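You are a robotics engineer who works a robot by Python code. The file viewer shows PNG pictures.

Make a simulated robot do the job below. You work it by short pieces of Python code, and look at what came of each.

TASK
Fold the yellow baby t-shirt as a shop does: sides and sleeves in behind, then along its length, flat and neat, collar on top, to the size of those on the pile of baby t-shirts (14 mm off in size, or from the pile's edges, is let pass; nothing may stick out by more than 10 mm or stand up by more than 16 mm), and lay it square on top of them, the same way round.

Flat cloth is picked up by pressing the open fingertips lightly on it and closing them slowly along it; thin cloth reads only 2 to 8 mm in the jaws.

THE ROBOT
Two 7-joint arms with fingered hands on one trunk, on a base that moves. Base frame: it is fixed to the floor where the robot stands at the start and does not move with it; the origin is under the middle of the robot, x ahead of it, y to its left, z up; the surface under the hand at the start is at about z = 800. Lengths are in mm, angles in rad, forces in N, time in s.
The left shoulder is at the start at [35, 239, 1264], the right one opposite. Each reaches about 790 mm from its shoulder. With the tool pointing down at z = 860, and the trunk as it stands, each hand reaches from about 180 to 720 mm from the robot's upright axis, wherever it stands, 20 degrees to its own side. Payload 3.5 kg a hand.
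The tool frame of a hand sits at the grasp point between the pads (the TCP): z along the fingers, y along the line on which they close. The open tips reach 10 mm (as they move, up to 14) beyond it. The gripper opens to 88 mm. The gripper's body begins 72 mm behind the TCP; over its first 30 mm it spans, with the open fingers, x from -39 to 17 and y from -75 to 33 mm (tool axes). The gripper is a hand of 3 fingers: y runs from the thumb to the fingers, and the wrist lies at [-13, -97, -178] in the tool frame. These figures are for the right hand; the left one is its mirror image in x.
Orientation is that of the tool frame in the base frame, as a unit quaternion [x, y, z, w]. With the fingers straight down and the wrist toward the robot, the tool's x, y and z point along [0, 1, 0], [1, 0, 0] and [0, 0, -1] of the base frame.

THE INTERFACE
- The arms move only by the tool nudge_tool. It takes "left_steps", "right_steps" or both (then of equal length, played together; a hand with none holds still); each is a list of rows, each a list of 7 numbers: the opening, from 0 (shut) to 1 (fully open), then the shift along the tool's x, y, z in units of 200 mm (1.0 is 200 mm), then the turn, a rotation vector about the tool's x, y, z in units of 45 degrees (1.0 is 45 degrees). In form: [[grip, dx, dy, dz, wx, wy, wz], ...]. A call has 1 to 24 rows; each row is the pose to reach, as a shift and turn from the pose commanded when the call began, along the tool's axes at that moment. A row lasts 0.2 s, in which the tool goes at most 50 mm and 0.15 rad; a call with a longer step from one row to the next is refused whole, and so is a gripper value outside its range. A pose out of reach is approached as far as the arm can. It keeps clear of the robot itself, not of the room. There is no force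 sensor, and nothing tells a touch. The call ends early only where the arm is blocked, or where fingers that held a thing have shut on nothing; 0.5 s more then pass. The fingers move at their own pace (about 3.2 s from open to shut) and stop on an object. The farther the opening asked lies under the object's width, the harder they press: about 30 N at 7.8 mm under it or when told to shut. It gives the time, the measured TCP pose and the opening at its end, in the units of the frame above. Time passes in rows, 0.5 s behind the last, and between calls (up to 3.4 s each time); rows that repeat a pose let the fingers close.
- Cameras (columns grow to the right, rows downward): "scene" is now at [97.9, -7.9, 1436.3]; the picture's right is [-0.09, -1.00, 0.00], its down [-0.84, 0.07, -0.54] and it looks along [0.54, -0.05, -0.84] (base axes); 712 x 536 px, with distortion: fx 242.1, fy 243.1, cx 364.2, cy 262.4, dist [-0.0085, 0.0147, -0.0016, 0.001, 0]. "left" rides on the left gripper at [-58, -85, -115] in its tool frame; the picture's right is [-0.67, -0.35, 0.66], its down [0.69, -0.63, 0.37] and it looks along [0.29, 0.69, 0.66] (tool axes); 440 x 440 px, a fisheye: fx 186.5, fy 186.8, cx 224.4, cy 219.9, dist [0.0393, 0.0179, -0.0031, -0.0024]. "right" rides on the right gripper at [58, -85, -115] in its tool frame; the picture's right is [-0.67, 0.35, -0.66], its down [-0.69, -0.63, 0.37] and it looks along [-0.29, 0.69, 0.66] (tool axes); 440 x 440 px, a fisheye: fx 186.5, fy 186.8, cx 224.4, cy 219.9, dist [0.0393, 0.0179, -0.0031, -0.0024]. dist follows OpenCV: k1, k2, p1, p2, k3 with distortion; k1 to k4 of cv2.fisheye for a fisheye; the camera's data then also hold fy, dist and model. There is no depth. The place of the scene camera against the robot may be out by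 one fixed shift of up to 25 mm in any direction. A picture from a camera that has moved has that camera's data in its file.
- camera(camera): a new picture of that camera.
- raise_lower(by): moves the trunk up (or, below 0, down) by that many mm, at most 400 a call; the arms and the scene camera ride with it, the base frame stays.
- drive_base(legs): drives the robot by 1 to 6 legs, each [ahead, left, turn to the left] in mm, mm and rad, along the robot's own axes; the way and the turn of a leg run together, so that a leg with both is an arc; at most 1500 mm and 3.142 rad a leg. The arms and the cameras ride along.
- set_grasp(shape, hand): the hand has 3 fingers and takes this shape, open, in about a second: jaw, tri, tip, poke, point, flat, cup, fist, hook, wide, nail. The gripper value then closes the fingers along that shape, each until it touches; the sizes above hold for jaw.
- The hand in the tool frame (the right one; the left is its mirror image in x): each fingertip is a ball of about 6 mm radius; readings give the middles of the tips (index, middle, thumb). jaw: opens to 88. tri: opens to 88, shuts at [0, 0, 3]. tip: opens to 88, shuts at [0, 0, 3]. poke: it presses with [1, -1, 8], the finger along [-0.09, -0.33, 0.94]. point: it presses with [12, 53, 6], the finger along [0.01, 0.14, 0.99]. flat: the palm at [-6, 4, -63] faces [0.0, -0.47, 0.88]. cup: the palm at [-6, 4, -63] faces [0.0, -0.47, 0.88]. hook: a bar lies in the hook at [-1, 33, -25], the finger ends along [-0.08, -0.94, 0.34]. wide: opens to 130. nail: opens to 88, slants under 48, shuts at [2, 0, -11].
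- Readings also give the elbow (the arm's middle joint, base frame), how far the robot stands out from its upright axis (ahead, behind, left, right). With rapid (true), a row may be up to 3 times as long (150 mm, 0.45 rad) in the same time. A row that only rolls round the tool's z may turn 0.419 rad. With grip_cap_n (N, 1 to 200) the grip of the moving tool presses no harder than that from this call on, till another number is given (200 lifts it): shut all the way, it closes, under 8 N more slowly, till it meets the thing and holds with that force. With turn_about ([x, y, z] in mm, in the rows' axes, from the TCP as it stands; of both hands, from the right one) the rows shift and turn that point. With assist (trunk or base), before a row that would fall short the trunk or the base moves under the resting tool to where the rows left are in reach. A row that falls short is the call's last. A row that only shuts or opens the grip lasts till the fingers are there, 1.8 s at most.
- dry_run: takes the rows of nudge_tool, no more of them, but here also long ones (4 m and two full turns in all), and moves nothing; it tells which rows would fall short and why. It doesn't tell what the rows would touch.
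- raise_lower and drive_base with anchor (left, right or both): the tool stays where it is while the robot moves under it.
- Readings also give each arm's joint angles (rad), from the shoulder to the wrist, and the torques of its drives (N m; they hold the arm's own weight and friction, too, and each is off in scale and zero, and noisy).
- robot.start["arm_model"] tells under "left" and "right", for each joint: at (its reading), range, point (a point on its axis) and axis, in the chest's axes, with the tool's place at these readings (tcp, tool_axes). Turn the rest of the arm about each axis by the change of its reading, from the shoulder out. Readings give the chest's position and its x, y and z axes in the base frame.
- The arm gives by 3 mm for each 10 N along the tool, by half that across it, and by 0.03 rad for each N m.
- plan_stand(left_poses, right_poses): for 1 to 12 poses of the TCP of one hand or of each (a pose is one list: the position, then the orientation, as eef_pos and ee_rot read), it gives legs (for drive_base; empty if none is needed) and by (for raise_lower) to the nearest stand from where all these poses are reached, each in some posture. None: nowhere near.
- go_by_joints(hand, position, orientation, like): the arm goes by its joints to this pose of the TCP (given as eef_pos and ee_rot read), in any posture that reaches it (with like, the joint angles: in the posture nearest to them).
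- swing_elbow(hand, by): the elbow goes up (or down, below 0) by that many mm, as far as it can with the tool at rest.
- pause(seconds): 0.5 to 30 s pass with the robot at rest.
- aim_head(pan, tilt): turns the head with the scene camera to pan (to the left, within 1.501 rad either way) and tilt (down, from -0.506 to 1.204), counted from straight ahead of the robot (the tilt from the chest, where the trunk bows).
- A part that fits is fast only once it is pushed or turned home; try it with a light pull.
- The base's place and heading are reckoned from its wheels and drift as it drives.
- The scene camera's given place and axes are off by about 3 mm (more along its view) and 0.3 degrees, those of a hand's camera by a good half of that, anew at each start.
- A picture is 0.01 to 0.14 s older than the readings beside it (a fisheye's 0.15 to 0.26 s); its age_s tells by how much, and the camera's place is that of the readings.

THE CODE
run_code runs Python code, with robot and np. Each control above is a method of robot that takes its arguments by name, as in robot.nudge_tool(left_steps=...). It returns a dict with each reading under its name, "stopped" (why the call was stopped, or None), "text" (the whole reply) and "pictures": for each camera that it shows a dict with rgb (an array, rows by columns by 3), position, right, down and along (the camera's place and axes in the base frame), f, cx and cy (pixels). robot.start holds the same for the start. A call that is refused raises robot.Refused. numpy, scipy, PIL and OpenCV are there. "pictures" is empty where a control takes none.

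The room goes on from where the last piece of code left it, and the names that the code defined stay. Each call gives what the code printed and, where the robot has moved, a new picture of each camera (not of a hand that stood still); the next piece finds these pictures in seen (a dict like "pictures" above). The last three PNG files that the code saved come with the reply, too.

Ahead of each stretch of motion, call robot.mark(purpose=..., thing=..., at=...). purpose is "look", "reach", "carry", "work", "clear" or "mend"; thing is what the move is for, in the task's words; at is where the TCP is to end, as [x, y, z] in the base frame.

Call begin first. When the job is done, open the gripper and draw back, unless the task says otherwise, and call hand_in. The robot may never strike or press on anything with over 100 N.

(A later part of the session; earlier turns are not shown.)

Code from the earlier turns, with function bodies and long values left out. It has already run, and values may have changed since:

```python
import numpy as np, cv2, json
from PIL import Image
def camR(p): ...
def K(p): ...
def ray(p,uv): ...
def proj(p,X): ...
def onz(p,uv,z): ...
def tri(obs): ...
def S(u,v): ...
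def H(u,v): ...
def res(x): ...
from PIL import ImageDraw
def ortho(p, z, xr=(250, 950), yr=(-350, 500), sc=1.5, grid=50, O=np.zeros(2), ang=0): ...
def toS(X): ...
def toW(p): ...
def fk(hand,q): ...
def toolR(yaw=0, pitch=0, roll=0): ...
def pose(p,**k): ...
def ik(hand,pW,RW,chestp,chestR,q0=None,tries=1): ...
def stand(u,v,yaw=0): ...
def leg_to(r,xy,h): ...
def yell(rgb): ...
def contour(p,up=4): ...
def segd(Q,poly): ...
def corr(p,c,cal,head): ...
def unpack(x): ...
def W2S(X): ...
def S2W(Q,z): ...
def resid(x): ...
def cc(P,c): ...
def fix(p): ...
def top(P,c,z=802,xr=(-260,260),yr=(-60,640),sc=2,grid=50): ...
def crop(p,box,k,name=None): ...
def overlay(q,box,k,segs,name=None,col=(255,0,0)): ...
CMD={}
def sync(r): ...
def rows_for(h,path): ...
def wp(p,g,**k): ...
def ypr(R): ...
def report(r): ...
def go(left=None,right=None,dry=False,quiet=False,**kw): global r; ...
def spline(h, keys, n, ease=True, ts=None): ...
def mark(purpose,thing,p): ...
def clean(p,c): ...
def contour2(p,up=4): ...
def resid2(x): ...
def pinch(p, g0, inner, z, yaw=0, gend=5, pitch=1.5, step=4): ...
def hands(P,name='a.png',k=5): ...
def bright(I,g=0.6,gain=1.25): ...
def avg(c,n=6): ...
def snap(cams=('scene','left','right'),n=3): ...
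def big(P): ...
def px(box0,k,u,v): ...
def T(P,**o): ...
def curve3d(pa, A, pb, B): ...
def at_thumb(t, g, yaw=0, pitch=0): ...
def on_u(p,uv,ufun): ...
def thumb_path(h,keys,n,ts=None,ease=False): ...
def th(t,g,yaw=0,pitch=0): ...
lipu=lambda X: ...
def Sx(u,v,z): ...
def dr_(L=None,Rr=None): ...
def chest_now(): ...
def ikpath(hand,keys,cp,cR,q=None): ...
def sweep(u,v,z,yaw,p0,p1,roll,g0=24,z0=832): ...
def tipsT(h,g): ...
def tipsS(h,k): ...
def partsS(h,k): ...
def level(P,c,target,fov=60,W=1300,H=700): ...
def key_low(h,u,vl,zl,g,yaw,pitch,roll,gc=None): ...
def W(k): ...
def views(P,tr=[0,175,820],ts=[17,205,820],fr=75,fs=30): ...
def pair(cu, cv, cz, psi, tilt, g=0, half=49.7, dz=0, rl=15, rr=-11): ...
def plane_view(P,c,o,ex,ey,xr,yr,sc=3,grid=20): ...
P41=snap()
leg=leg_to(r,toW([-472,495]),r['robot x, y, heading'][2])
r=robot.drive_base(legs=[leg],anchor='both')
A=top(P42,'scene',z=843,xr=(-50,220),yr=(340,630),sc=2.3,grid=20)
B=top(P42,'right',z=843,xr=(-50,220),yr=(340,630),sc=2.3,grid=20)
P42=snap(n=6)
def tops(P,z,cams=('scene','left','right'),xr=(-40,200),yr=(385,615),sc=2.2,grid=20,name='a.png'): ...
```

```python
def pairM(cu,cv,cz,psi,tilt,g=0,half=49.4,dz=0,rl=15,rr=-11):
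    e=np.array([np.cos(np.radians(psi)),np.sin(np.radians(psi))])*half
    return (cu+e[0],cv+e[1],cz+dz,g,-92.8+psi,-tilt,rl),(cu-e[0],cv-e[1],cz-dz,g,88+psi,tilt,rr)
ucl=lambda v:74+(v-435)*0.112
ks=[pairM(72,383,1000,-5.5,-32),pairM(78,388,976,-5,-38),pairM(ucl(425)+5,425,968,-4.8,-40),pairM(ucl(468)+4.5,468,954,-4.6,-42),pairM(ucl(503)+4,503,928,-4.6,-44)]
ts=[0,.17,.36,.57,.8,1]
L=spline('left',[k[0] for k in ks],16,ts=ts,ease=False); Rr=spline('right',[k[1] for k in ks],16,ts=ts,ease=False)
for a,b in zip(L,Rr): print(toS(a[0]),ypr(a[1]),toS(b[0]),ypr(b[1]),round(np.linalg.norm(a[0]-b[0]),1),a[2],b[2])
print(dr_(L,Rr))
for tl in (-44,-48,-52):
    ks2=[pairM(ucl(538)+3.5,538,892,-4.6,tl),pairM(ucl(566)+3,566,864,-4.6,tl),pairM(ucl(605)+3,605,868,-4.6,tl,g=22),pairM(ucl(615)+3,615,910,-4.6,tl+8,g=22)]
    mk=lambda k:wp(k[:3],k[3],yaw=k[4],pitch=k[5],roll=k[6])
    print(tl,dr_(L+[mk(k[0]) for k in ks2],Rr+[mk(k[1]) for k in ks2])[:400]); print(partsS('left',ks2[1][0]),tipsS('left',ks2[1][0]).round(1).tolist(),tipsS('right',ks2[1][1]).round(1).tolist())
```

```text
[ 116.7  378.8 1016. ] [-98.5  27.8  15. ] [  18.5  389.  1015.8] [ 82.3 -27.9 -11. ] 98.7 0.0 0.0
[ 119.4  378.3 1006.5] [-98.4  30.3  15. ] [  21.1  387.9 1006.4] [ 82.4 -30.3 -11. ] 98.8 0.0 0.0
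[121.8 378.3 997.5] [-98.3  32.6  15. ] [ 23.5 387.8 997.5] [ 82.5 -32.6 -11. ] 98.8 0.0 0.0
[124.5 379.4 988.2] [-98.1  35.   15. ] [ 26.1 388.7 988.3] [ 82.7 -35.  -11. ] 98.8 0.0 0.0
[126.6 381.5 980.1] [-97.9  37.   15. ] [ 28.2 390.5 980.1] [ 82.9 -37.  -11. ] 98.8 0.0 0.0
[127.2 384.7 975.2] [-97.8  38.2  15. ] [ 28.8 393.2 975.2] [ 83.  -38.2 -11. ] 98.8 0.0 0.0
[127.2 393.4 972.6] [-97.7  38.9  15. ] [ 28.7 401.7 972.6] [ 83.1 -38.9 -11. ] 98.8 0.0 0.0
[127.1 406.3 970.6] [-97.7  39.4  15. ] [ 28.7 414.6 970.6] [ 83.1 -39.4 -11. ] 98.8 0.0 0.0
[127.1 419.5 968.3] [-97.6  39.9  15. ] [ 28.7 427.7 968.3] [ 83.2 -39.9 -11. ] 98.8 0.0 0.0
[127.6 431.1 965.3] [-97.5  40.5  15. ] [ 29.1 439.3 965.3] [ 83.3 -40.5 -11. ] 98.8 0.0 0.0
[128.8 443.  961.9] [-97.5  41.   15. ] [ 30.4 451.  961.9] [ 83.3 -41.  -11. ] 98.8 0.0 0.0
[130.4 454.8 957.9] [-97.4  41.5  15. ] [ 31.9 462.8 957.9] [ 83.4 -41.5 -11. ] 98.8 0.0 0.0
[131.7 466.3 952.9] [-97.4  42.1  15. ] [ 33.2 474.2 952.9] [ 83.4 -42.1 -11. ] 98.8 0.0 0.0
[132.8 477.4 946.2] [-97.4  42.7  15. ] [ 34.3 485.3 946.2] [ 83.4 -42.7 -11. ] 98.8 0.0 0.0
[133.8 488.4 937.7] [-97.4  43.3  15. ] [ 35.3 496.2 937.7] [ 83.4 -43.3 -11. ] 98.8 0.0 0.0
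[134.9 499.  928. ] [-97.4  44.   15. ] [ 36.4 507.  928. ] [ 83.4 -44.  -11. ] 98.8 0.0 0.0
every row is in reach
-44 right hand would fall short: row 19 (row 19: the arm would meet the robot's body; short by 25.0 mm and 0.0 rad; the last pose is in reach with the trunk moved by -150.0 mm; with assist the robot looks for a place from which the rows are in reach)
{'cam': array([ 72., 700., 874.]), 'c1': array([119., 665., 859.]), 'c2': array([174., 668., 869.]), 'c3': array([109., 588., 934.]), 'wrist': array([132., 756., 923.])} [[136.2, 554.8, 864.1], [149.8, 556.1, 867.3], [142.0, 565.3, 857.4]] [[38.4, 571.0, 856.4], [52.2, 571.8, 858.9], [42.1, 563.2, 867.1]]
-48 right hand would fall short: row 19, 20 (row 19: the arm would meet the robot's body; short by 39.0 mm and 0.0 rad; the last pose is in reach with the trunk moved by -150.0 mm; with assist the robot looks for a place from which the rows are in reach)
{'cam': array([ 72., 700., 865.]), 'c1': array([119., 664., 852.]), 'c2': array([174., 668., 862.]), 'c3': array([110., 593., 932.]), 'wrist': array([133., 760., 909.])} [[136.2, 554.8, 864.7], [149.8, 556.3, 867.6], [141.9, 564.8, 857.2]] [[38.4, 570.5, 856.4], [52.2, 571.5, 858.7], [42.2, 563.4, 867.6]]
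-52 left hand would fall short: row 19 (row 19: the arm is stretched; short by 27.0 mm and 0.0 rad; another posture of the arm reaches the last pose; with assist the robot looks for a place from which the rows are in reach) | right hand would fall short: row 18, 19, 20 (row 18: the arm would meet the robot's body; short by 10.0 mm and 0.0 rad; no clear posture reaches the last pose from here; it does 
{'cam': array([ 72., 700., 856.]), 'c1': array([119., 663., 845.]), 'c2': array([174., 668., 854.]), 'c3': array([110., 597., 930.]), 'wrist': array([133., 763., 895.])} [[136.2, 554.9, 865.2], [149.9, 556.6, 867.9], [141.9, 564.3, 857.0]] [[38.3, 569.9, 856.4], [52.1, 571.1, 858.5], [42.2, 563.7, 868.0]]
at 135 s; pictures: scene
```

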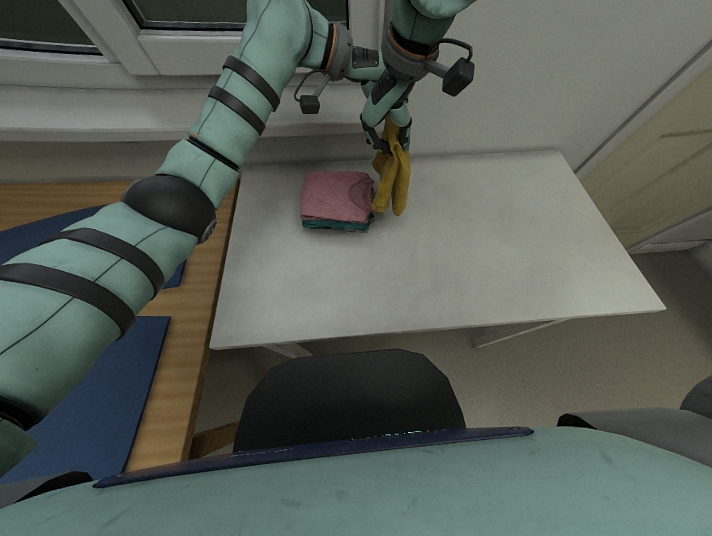

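```python
def pairM(cu,cv,cz,psi,tilt,g=0,half=49.4,dz=0,rl=21,rr=-12,yl=-91):
    e=np.array([np.cos(np.radians(psi)),np.sin(np.radians(psi))])*half
    return (cu+e[0],cv+e[1],cz+dz,g,yl+psi,-tilt,rl),(cu-e[0],cv-e[1],cz-dz,g,88+psi,tilt,rr)
ks=[pairM(72,383,1000,-5.5,-32,rl=17,yl=-92.3,rr=-11),pairM(78,388,976,-5,-38,rl=19,yl=-91.6),pairM(ucl(425)+5,425,968,-4.8,-40),pairM(ucl(468)+4.5,468,954,-4.6,-41),pairM(ucl(503)+4,503,928,-4.6,-42)]
L=spline('left',[k[0] for k in ks],16,ts=ts,ease=False); Rr=spline('right',[k[1] for k in ks],16,ts=ts,ease=False)
print(dr_(L,Rr)); print(partsS('left',ks[-1][0]))
mk=lambda k:wp(k[:3],k[3],yaw=k[4],pitch=k[5],roll=k[6])
for tl,t2,rr in ((-43,-34,-12),(-43,-30,-12),(-43,-36,-4),(-43,-36,-20),(-46,-32,-12)):
    ks2=[pairM(ucl(538)+3.5,538,892,-4.6,tl),pairM(ucl(566)+3,566,864,-4.6,tl),pairM(ucl(585)+3,585,866,-4.6,(tl+t2)/2,g=22,rr=(rr-12)/2),pairM(ucl(605)+3,605,870,-4.6,t2,g=22,rr=rr),pairM(ucl(610)+3,610,910,-4.6,t2+4,g=22,rr=rr)]
    print(tl,t2,rr,dr_(L+[mk(k[0]) for k in ks2],Rr+[mk(k[1]) for k in ks2])[:250]); print(partsS('left',ks2[1][0]),partsS('left',ks2[3][0])['wrist'])
```

```text
every row is in reach
{'cam': array([ 52., 629., 935.]), 'c1': array([103., 599., 923.]), 'c2': array([156., 608., 938.]), 'c3': array([ 95., 519., 996.]), 'wrist': array([102., 690., 990.])}
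-43 -34 -12 every row is in reach
{'cam': array([ 58., 692., 869.]), 'c1': array([109., 662., 858.]), 'c2': array([162., 671., 872.]), 'c3': array([101., 584., 931.]), 'wrist': array([108., 754., 923.])} [111. 781. 957.]
-43 -30 -12 every row is in reach
{'cam': array([ 58., 692., 869.]), 'c1': array([109., 662., 858.]), 'c2': array([162., 671., 872.]), 'c3': array([101., 584., 931.]), 'wrist': array([108., 754., 923.])} [110. 775. 969.]
-43 -36 -4 right hand would fall short: row 20 (row 20: the arm would meet the robot's body; short by 8.0 mm and 0.035 rad; the last pose is in reach with the trunk moved by -150.0 mm; with assist the robot looks for a place from which the rows are in reach)
{'cam': array([ 58., 692., 869.]), 'c1': array([109., 662., 858.]), 'c2': array([162., 671., 872.]), 'c3': array([101., 584., 931.]), 'wrist': array([108., 754., 923.])} [111. 784. 951.]
-43 -36 -20 every row is in reach
{'cam': array([ 58., 692., 869.]), 'c1': array([109., 662., 858.]), 'c2': array([162., 671., 872.]), 'c3': array([101., 584., 931.]), 'wrist': array([108., 754., 923.])} [111. 784. 951.]
-46 -32 -12 every row is in reach
{'cam': array([ 58., 692., 863.]), 'c1': array([109., 662., 853.]), 'c2': array([162., 671., 866.]), 'c3': array([101., 587., 930.]), 'wrist': array([108., 756., 913.])} [111. 778. 963.]
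at 135 s; pictures: scene
```

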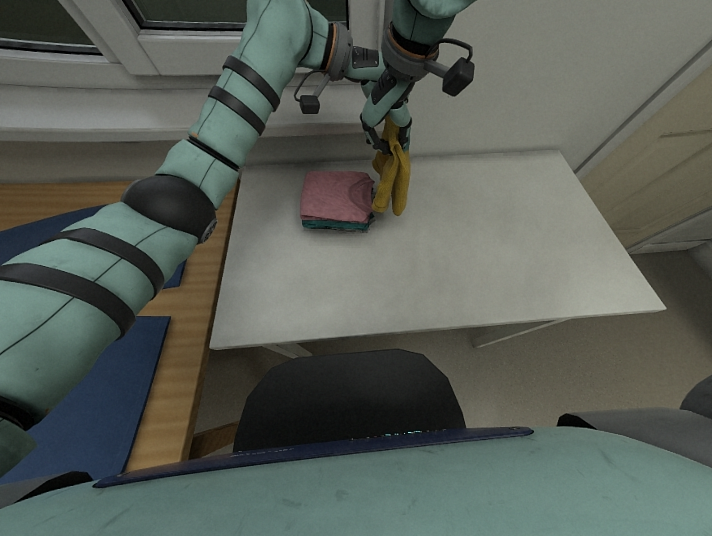

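```python
mark('carry','folded yellow t-shirt, laid collar up on the pile',[92,566,864])
go(L[:13],Rr[:13])
P43=snap(); pr,uvR,pr2,uvS=views(P43,tr=[60,450,880],ts=[70,480,880],fr=70,fs=40)
```

```text
["left joints allow a turn about the tool's z of: [2.269, -1.396]", "right joints allow a turn about the tool's z of: [1.047, -0.873]"]
t 138.8 stopped None chest z 1149.7
left S [131.6 467.5 953.2] cmd [131.7 466.3 952.9] ypr [-95.5  41.1  20.9] open 6.9 q [0.94, 0.29, -0.3, 1.19, 2.02, -1.19, -1.07]
    tips [[126.0, 457.9, 955.2], [140.3, 458.7, 958.6], [131.6, 471.5, 947.0]] tool [[-6.2, 8.9, 3.1], [8.5, 9.5, 4.4], [-1.1, -7.1, 1.8]] tq [13.64, 3.23, 4.41, 5.32, 0.58, 0.48, 0.02]
right S [ 33.3 475.3 952.9] cmd [ 33.2 474.2 952.9] ypr [ 83.4 -41.  -12.3] open 6.3 q [2.05, 0.46, -1.86, 1.43, 2.23, -1.35, 0.08]
    tips [[29.0, 478.9, 944.2], [42.9, 482.2, 945.9], [31.5, 468.7, 955.3]] tool [[5.6, 8.0, 3.4], [-8.5, 10.6, 1.9], [1.6, -6.7, 2.3]] tq [15.08, 5.39, 4.01, -2.67, -0.12, -0.07, -0.08]
at 139 s; pictures: scene, right, left, a.png, b.png, c.png
```

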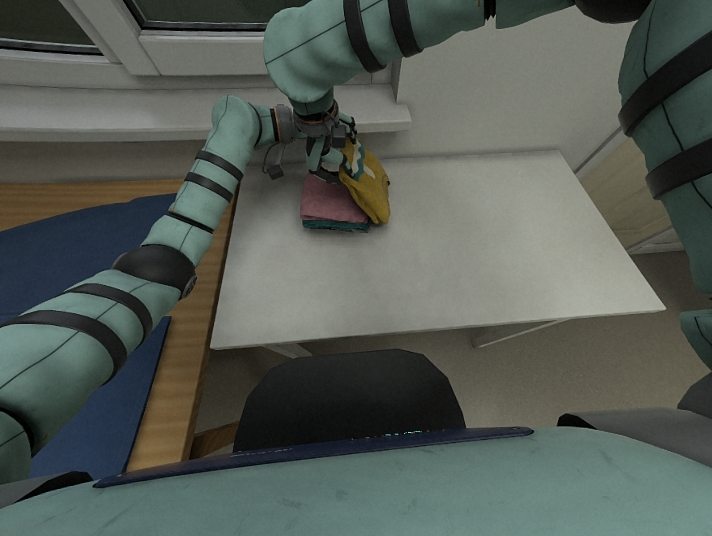

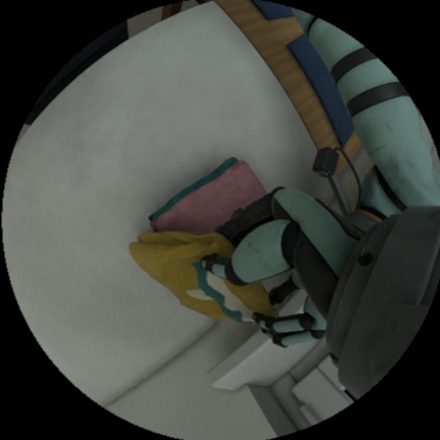

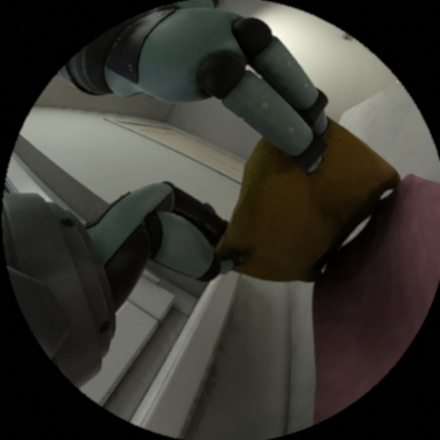

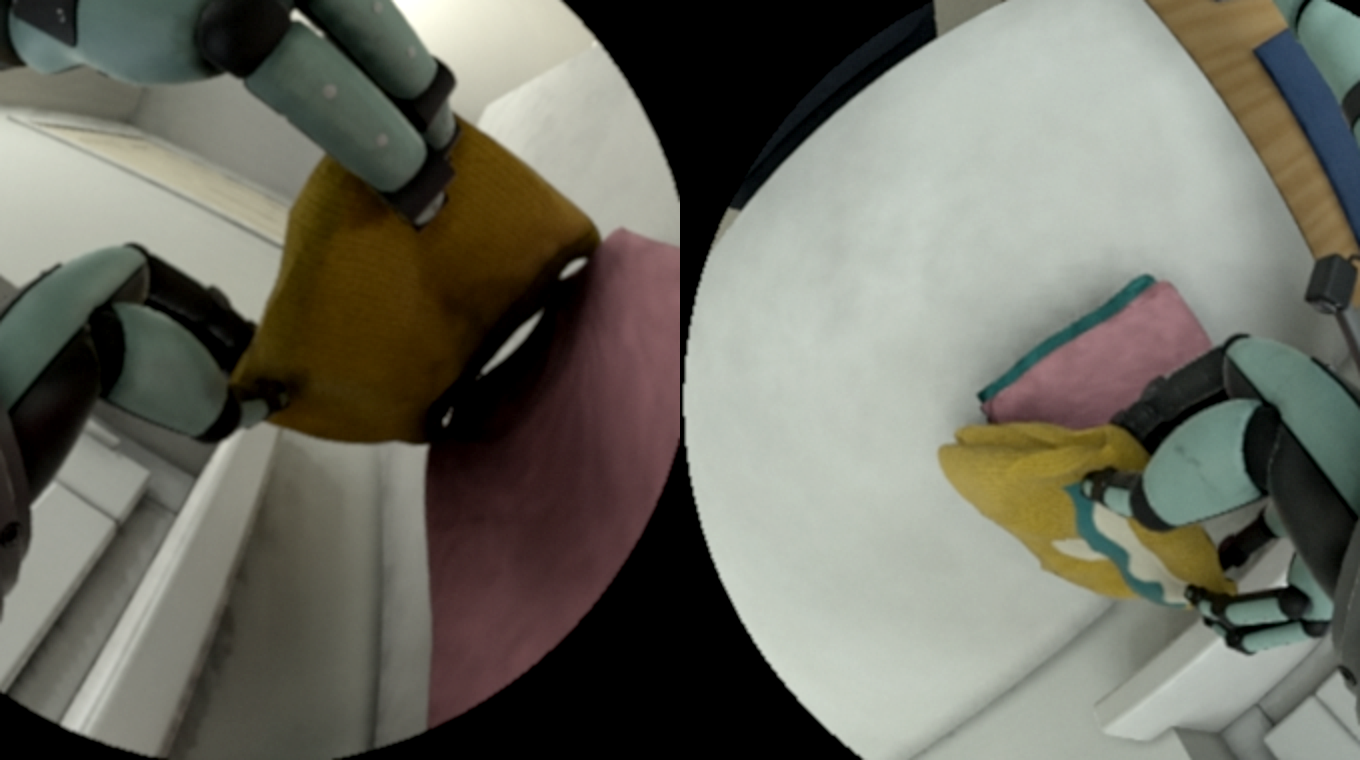

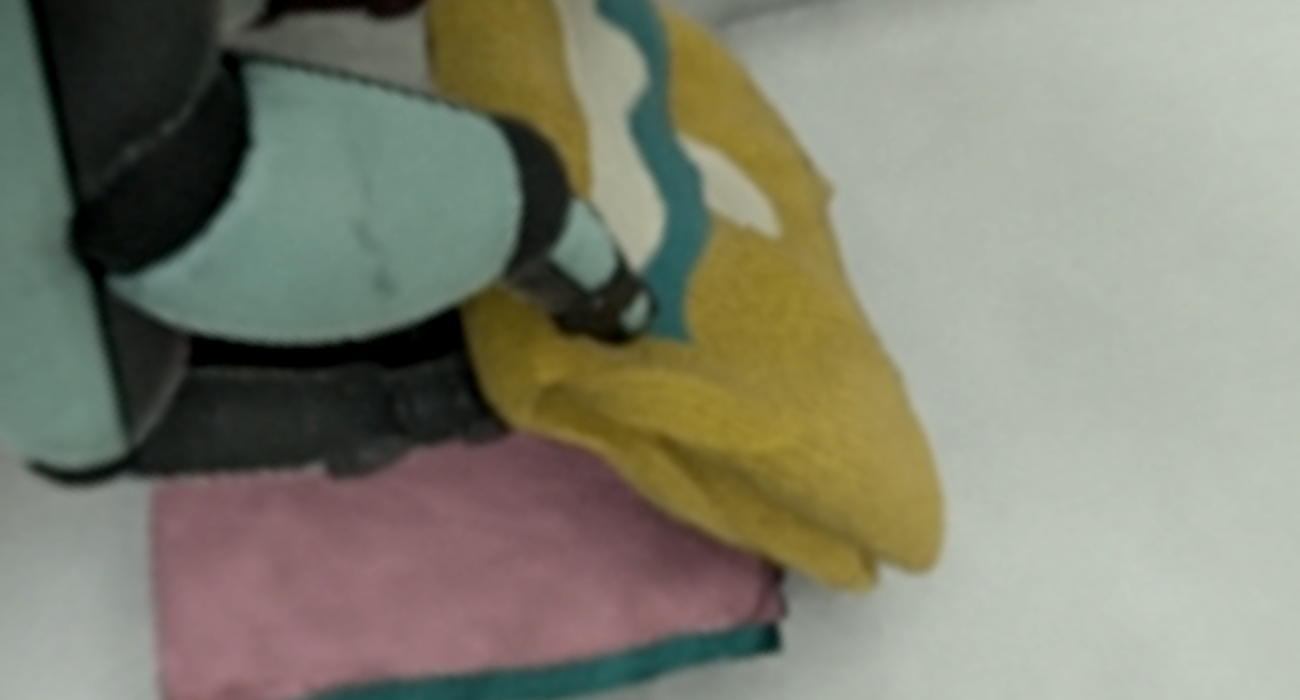

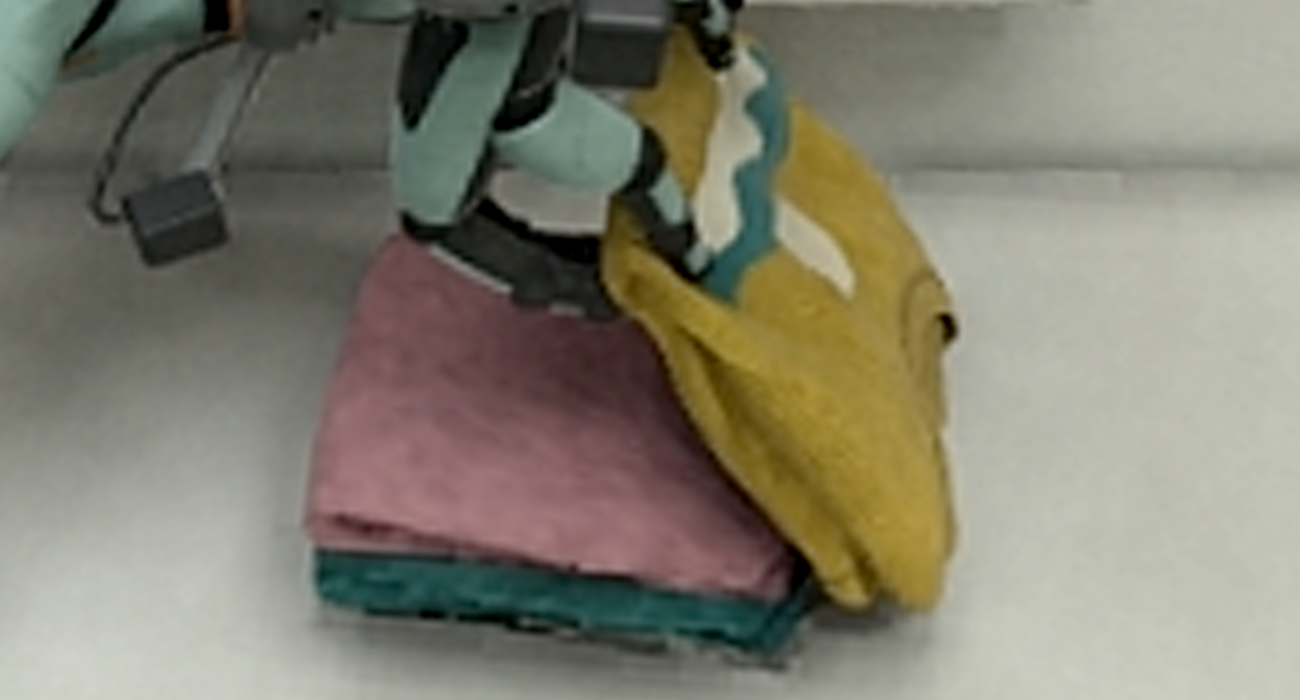

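```python
P43=snap(n=8)
I,pr3,uvL=level(P43,'left',[75,425,860],fov=65,W=1300,H=800); I=Image.fromarray(np.asarray(bright(I,.5,1.5))); d=ImageDraw.Draw(I)
pile=[(-2,443),(33,418),(76,421),(119,408),(150,426),(166,572),(160,578),(25,588),(16,586),(-2,443)]
d.line([pr3([a,b,848]) for a,b in pile[:5]],fill='cyan'); I.save('a.png')
print('hem near',T(P43,right=uvR[586,862],scene=uvS[606,857]))
print('sh near',T(P43,right=uvR[572,922],scene=uvS[610,920]))
print('far tip',T(P43,right=uvR[190,833],scene=uvS[325,957]))
tops(P43,848,cams=('scene','right'),xr=(-60,220),yr=(350,615),sc=2.5,name='b.png')
```

```text
hem near (array([ -6.5, 415.9, 847.4]), [array([ 0.3, -0.7]), array([ 0.4, -0.2])])
sh near (array([ -7.5, 397.8, 845.7]), [array([-0.1,  0.2]), array([-0.1,  0.1])])
far tip (array([109.7, 372.1, 852.6]), [array([-0.1, -0.9]), array([ 0.3, -0.5])])
at 140 s; pictures: a.png, b.png
```

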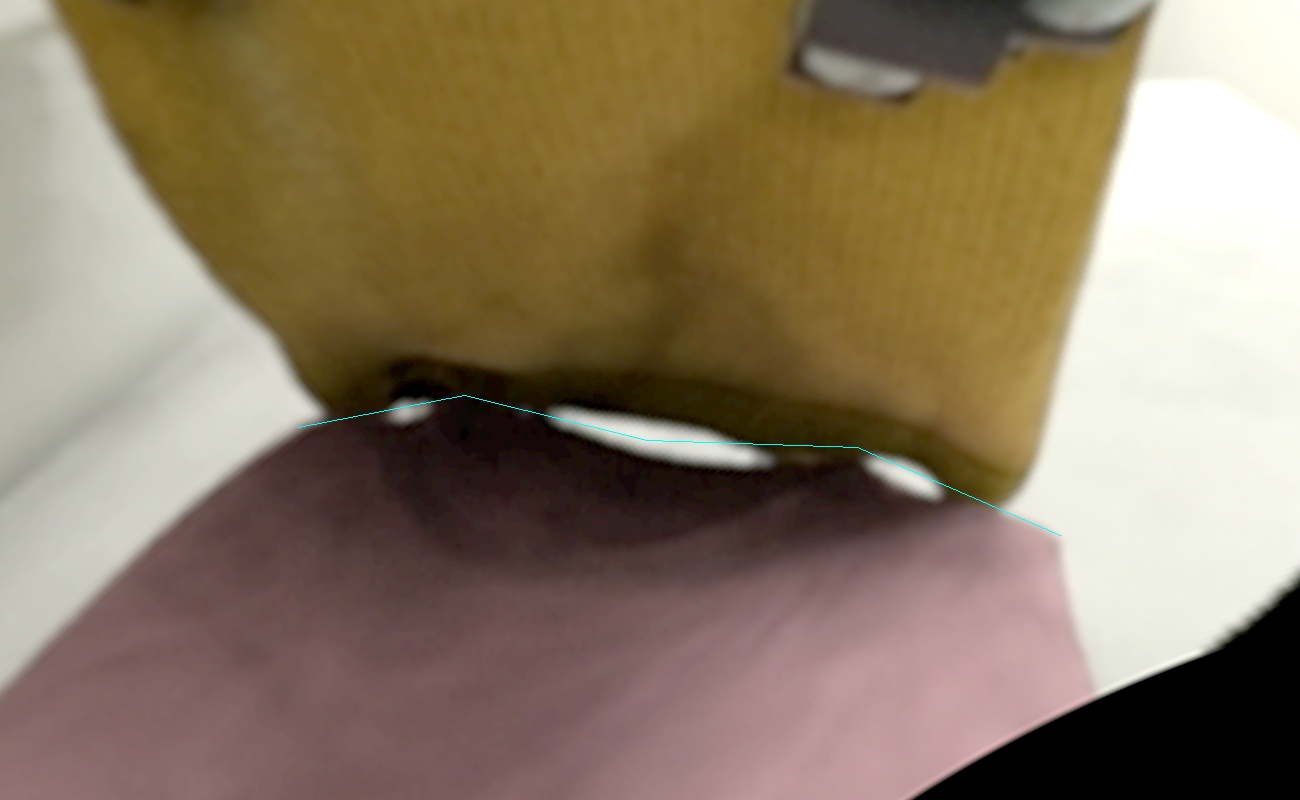

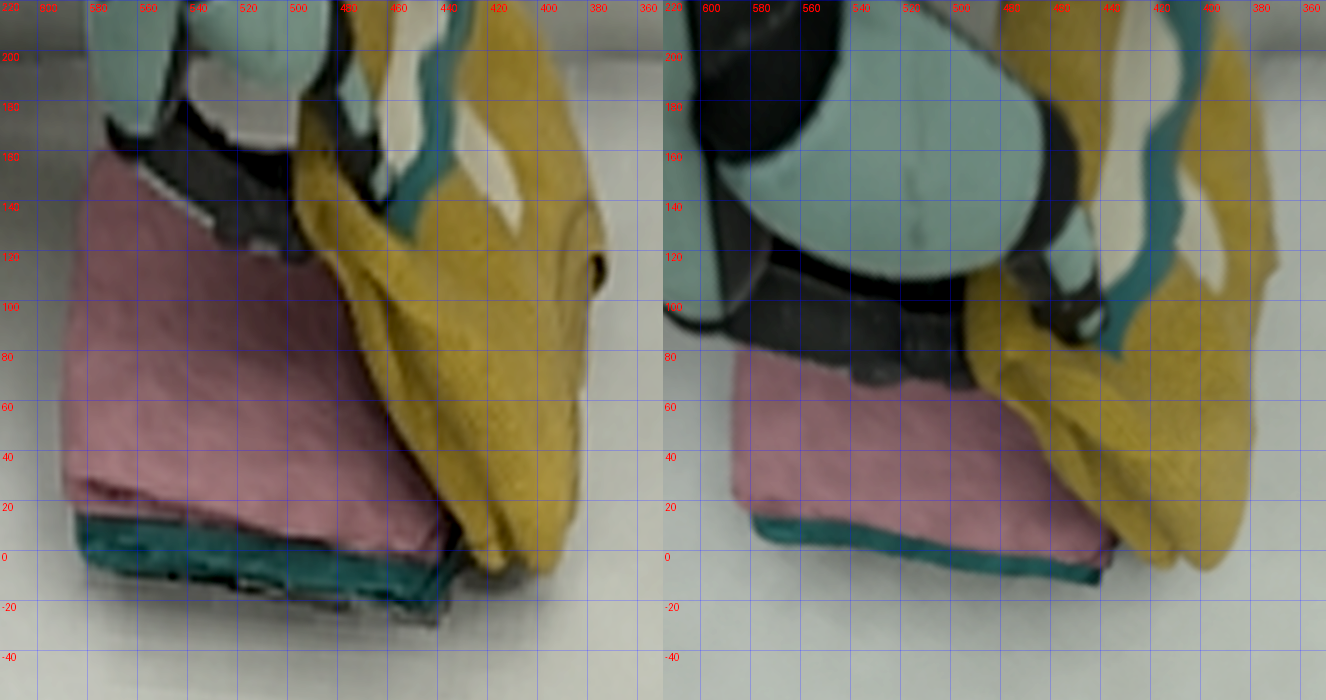

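```python
ks=[pairM(ucl(506)+4.5,506,930,-4.6,-42),pairM(ucl(537)+4,537,897,-4.6,-43),pairM(ucl(553)+3.5,553,875,-4.6,-44),pairM(ucl(560)+3.5,560,866,-4.6,-44)]
L=spline('left',[k[0] for k in ks],11); Rr=spline('right',[k[1] for k in ks],11)
t=dr_(L,Rr); print(t)
if t.startswith('every row'):
    go(L,Rr); print(r['stands out'] if 'stands out' in r else '')
    P44=snap(n=6); pr,uvR,pr2,uvS=views(P44,tr=[70,500,860],ts=[70,500,860],fr=80,fs=36)
    tops(P44,860,cams=('scene','right'),xr=(-60,220),yr=(365,630),sc=2.5,name='d.png')
```

```text
every row is in reach
["left joints allow a turn about the tool's z of: [0.524, -0.873]", "right joints allow a turn about the tool's z of: [0.349, -0.175]"]
t 142.3 stopped None chest z 1149.0
left S [140.9 557.9 865.9] cmd [140.7 556.  866. ] ypr [-96.   43.8  21.3] open 6.9 q [0.87, 0.31, -0.15, 0.9, 2.26, -1.44, -1.38]
    tips [[135.3, 548.5, 868.3], [149.6, 549.4, 871.7], [140.9, 561.6, 859.5]] tool [[-6.2, 8.9, 3.1], [8.5, 9.5, 4.4], [-1.1, -7.1, 1.8]] tq [13.29, 4.96, 3.46, 5.66, 0.5, 0.32, 0.01]
right S [ 42.4 564.7 865.4] cmd [ 42.3 564.  866. ] ypr [ 83.5 -44.  -11.9] open 6.3 q [1.87, 0.0, -1.87, 0.85, 2.26, -1.43, -0.01]
    tips [[39.7, 569.6, 856.4], [52.0, 571.2, 858.0], [41.5, 558.5, 868.7]] tool [[3.9, 9.5, 2.6], [-8.5, 10.6, 1.9], [0.6, -6.8, 1.9]] tq [15.47, 5.49, 2.84, -2.02, -0.09, 0.07, 0.0]
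[630.0, 230.0, 350.0, 310.0]
at 142 s; pictures: scene, right, left, b.png, c.png, d.png
```

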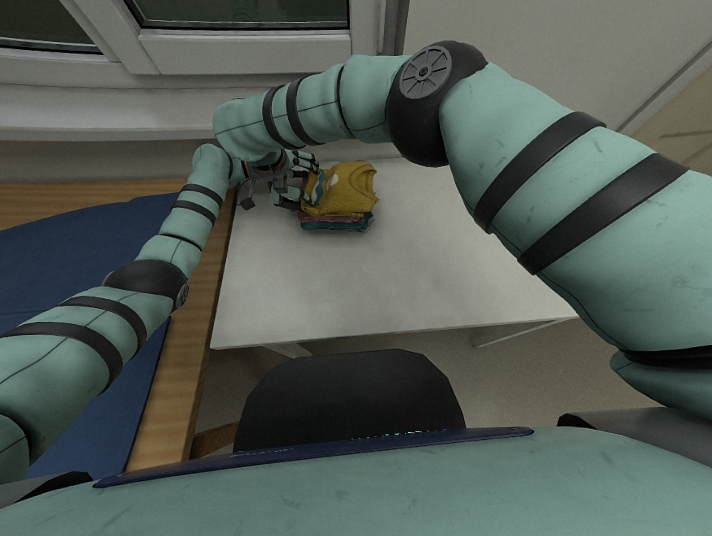

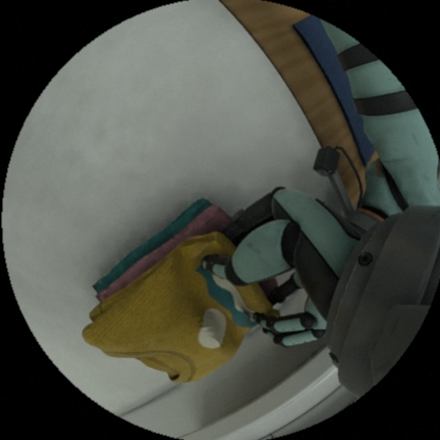

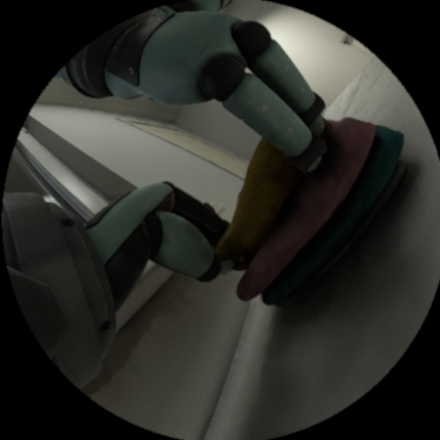

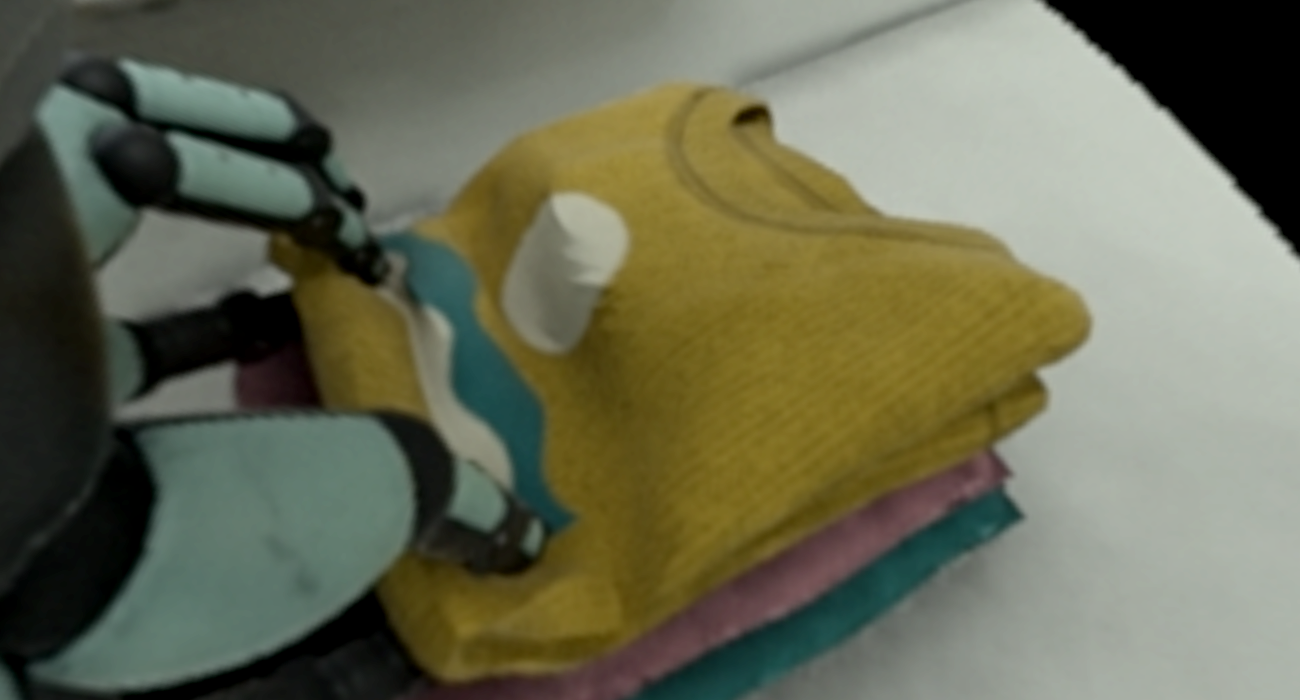

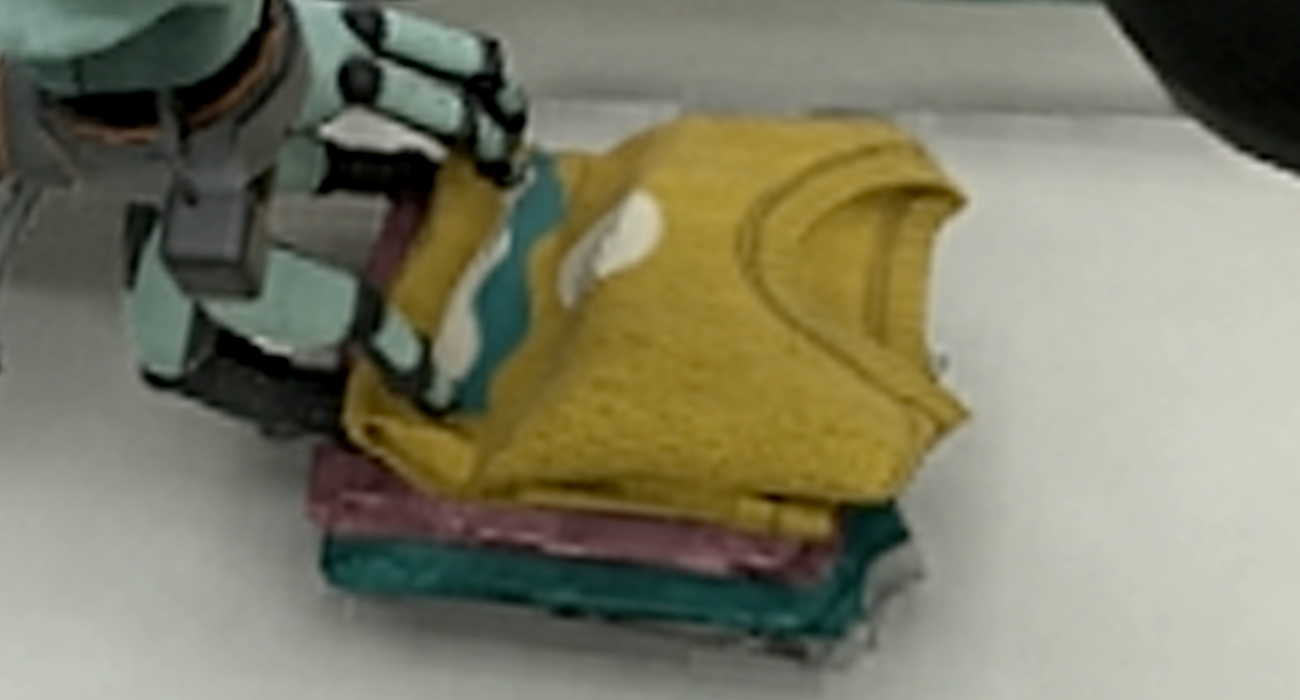

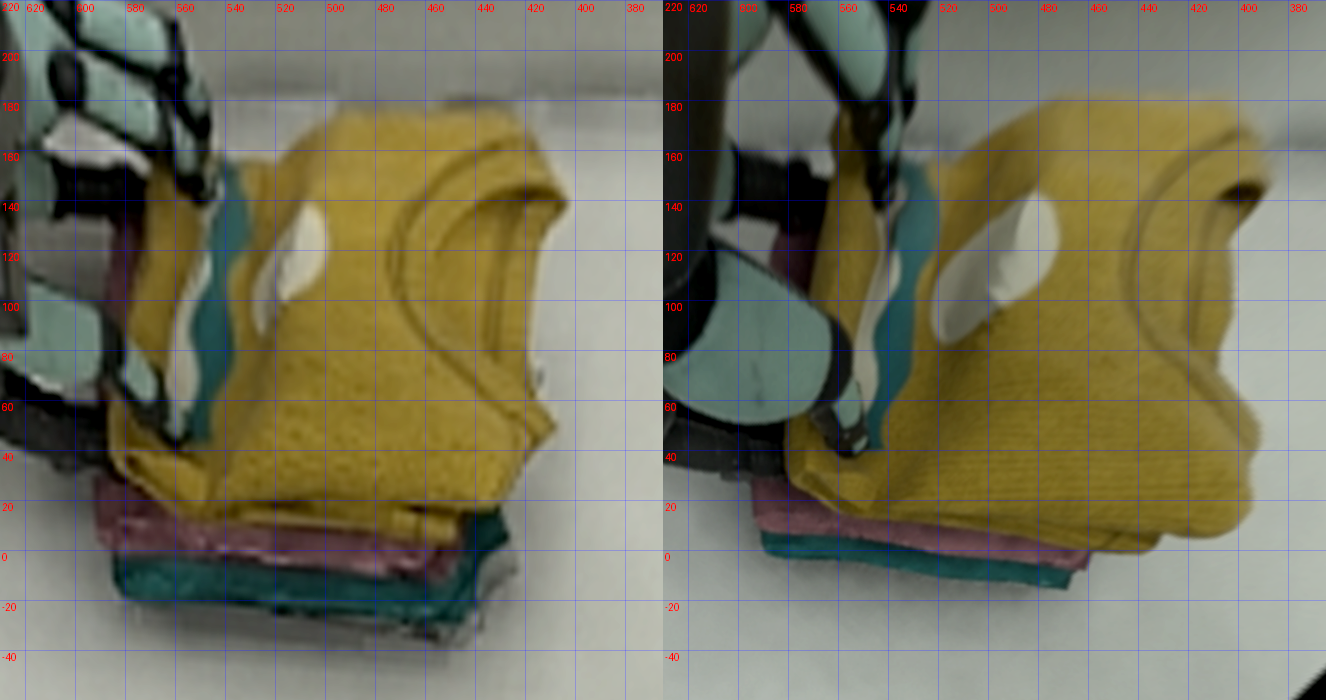

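```python
for nme,a,b in (('far tip',(108,768),(200,966)),('near tip',(250,1003),(413,970)),('near shoulder',(330,1088),(490,892)),('hem near',(405,1047),(532,833)),('hem near seam',(425,995),(520,778)),('spot right',(215,615),(205,655)),('spot left',(352,545),(308,570)),('teal print near',(522,572),(412,485)),('collar front',(200,700),(270,750)),('near fold corner',(660,440),(428,348)),('far fold corner',(232,278),(152,450)),('hump far',(135,520),(117,685)),('pink near shoulder',(476,1012),(578,822)),('teal corner',(516,1023),(634,850))):
    print(nme,T(P44,right=uvR[a],scene=uvS[b]))
A=[np.asarray(bright(top(P,'scene',z=835,xr=(-60,220),yr=(365,630),sc=2.5,grid=20),.75,1.35)) for P in (P42,P44)]
Image.fromarray(np.hstack(A)).save('a.png')
I,pr3,uvL=level(P44,'left',[85,560,860],fov=90,W=1300,H=800); Image.fromarray(np.asarray(bright(I,.55,1.6))).save('b.png')
```

```text
far tip (array([127.7, 405.2, 870.8]), [array([-0.1, -0.1]), array([-0. , -0.1])])
near tip (array([ 35. , 410.4, 873.4]), [array([1.1, 2.2]), array([-0.2,  1.1])])
near shoulder (array([  0.6, 433.8, 882.6]), [array([0.6, 1.6]), array([-0.2,  0.7])])
hem near (array([ -3.7, 448.3, 870.7]), [array([0.2, 0.7]), array([-0.1,  0.3])])
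hem near seam (array([ -0.5, 462.8, 871.3]), [array([0.1, 0.5]), array([-0.1,  0.2])])
spot right (array([ 88.1, 499.2, 895.3]), [array([3.5, 3.6]), array([0.4, 2.2])])
spot left (array([ 79.8, 524.1, 866.4]), [array([0., 0.]), array([0., 0.])])
teal print near (array([ 36.5, 545.1, 867.6]), [array([0.2, 0.7]), array([-0.1,  0.2])])
collar front (array([ 84.1, 471.7, 883.3]), [array([-1.4, -1.5]), array([-0.1, -0.9])])
near fold corner (array([ 20.6, 579.3, 879.1]), [array([ 0. , -1.1]), array([ 0.2, -0.3])])
far fold corner (array([116.6, 563.1, 896.1]), [array([-2.3, -0.5]), array([-0.7, -0.8])])
hump far (array([142.2, 492.1, 886. ]), [array([1.2, 0.7]), array([0.3, 0.7])])
pink near shoulder (array([ -4.4, 450.4, 849.2]), [array([0.4, 1.8]), array([-0.3,  0.8])])
teal corner (array([ -9. , 441.6, 829.8]), [array([0.3, 1.8]), array([-0.4,  0.7])])
at 142 s; pictures: a.png, b.png
```

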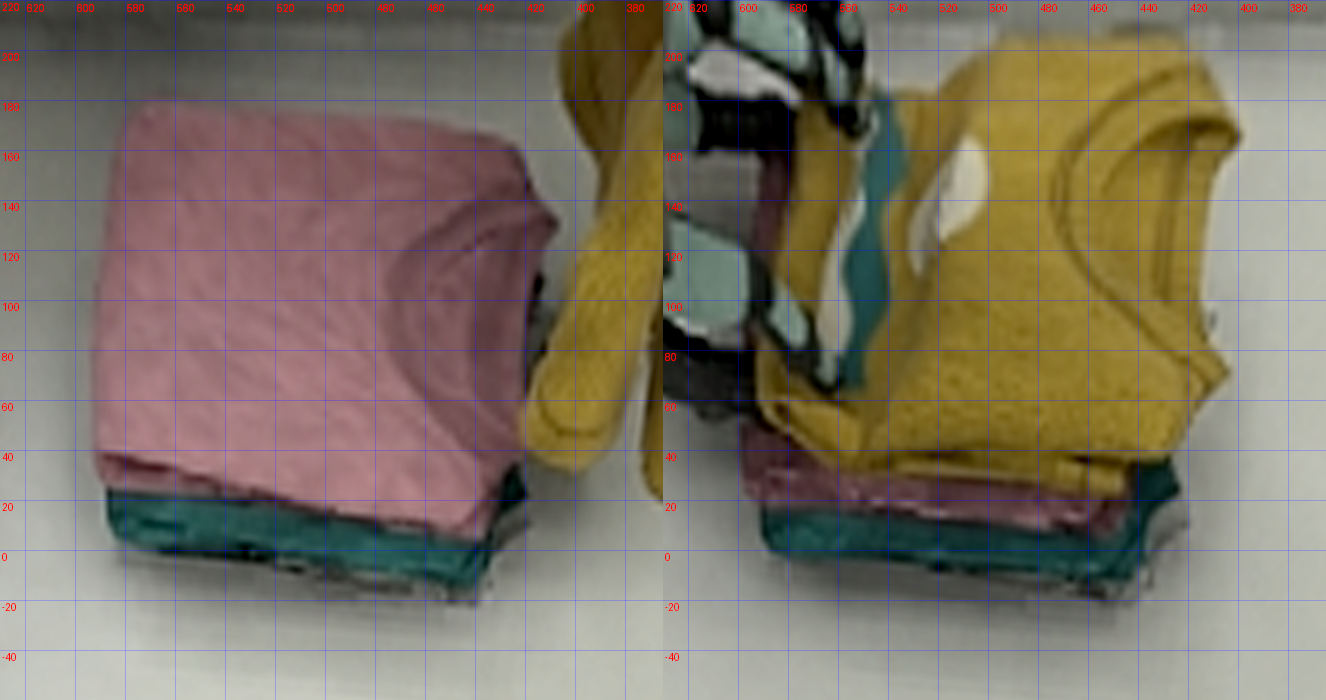

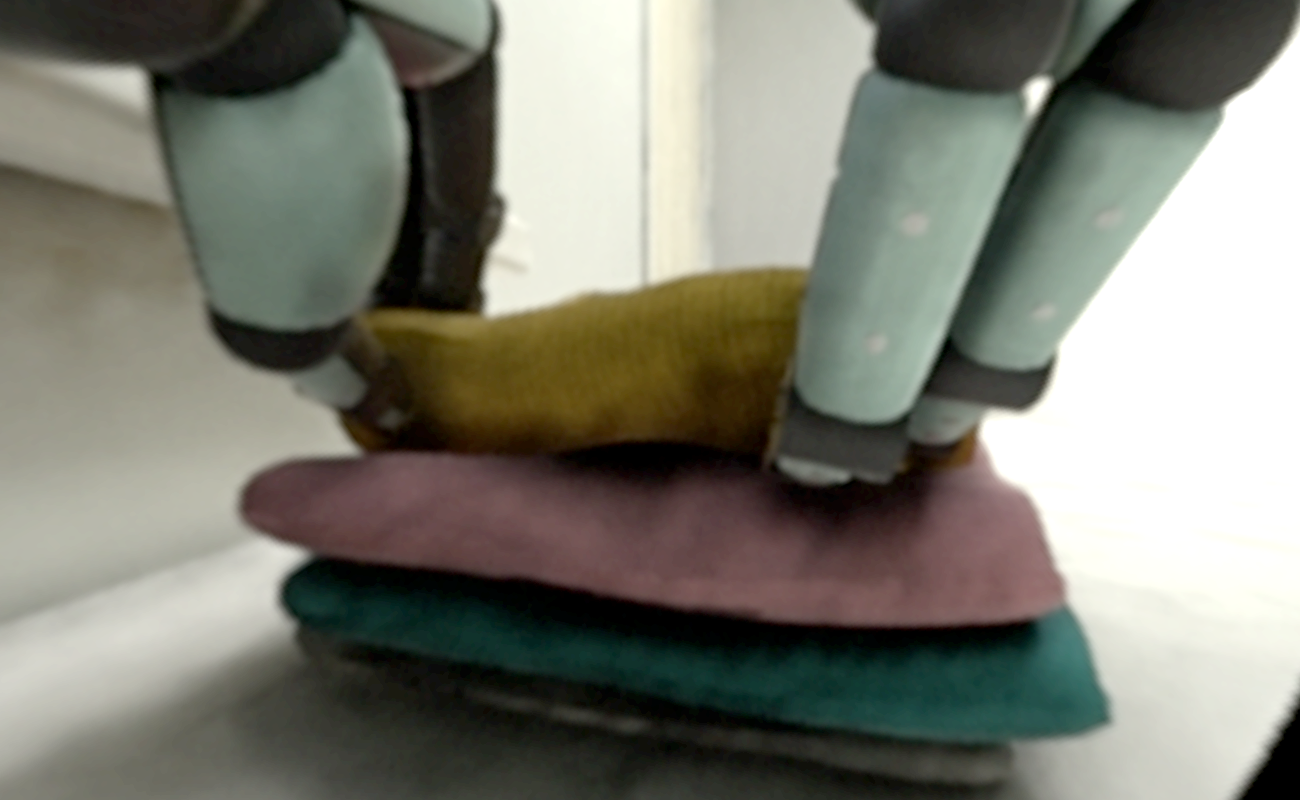

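```python
I,pr4,uvR2=level(P44,'right',[50,560,845],fov=80,W=1300,H=800); Image.fromarray(np.asarray(bright(I,.6,1.5))).save('a.png')
print('pink far fold',T(P44,left=uvL[500,242],right=uvR[378,237]))
print('pink near fold',T(P44,left=uvL[600,1063],scene=uvS[517,307]))
print('teal near fold',T(P44,left=uvL[718,1108],scene=uvS[580,323]))
ims=[]
for P in (P42,P43,P44):
    I,_,_=level(P,'scene',[30,510,835],fov=26,W=1000,H=330); ims.append(np.asarray(bright(I,.6,1.4)))
Image.fromarray(np.vstack(ims)).save('b.png')
print(r['left_joint torques'],r['right_joint torques'])
```

```text
pink far fold (array([152.8, 586.7, 839.9]), [array([ 5.1, -1.3]), array([2.7, 1.2])])
pink near fold (array([ 22.5, 596.8, 835.8]), [array([ 0.5, -0.3]), array([ 0. , -0.1])])
teal near fold (array([ 14. , 592.6, 817.9]), [array([ 1.5, -0.7]), array([ 0.2, -0.3])])
[13.29, 4.96, 3.46, 5.66, 0.5, 0.32, 0.01] [15.47, 5.49, 2.84, -2.02, -0.09, 0.07, 0.0]
at 142 s; pictures: a.png, b.png
```

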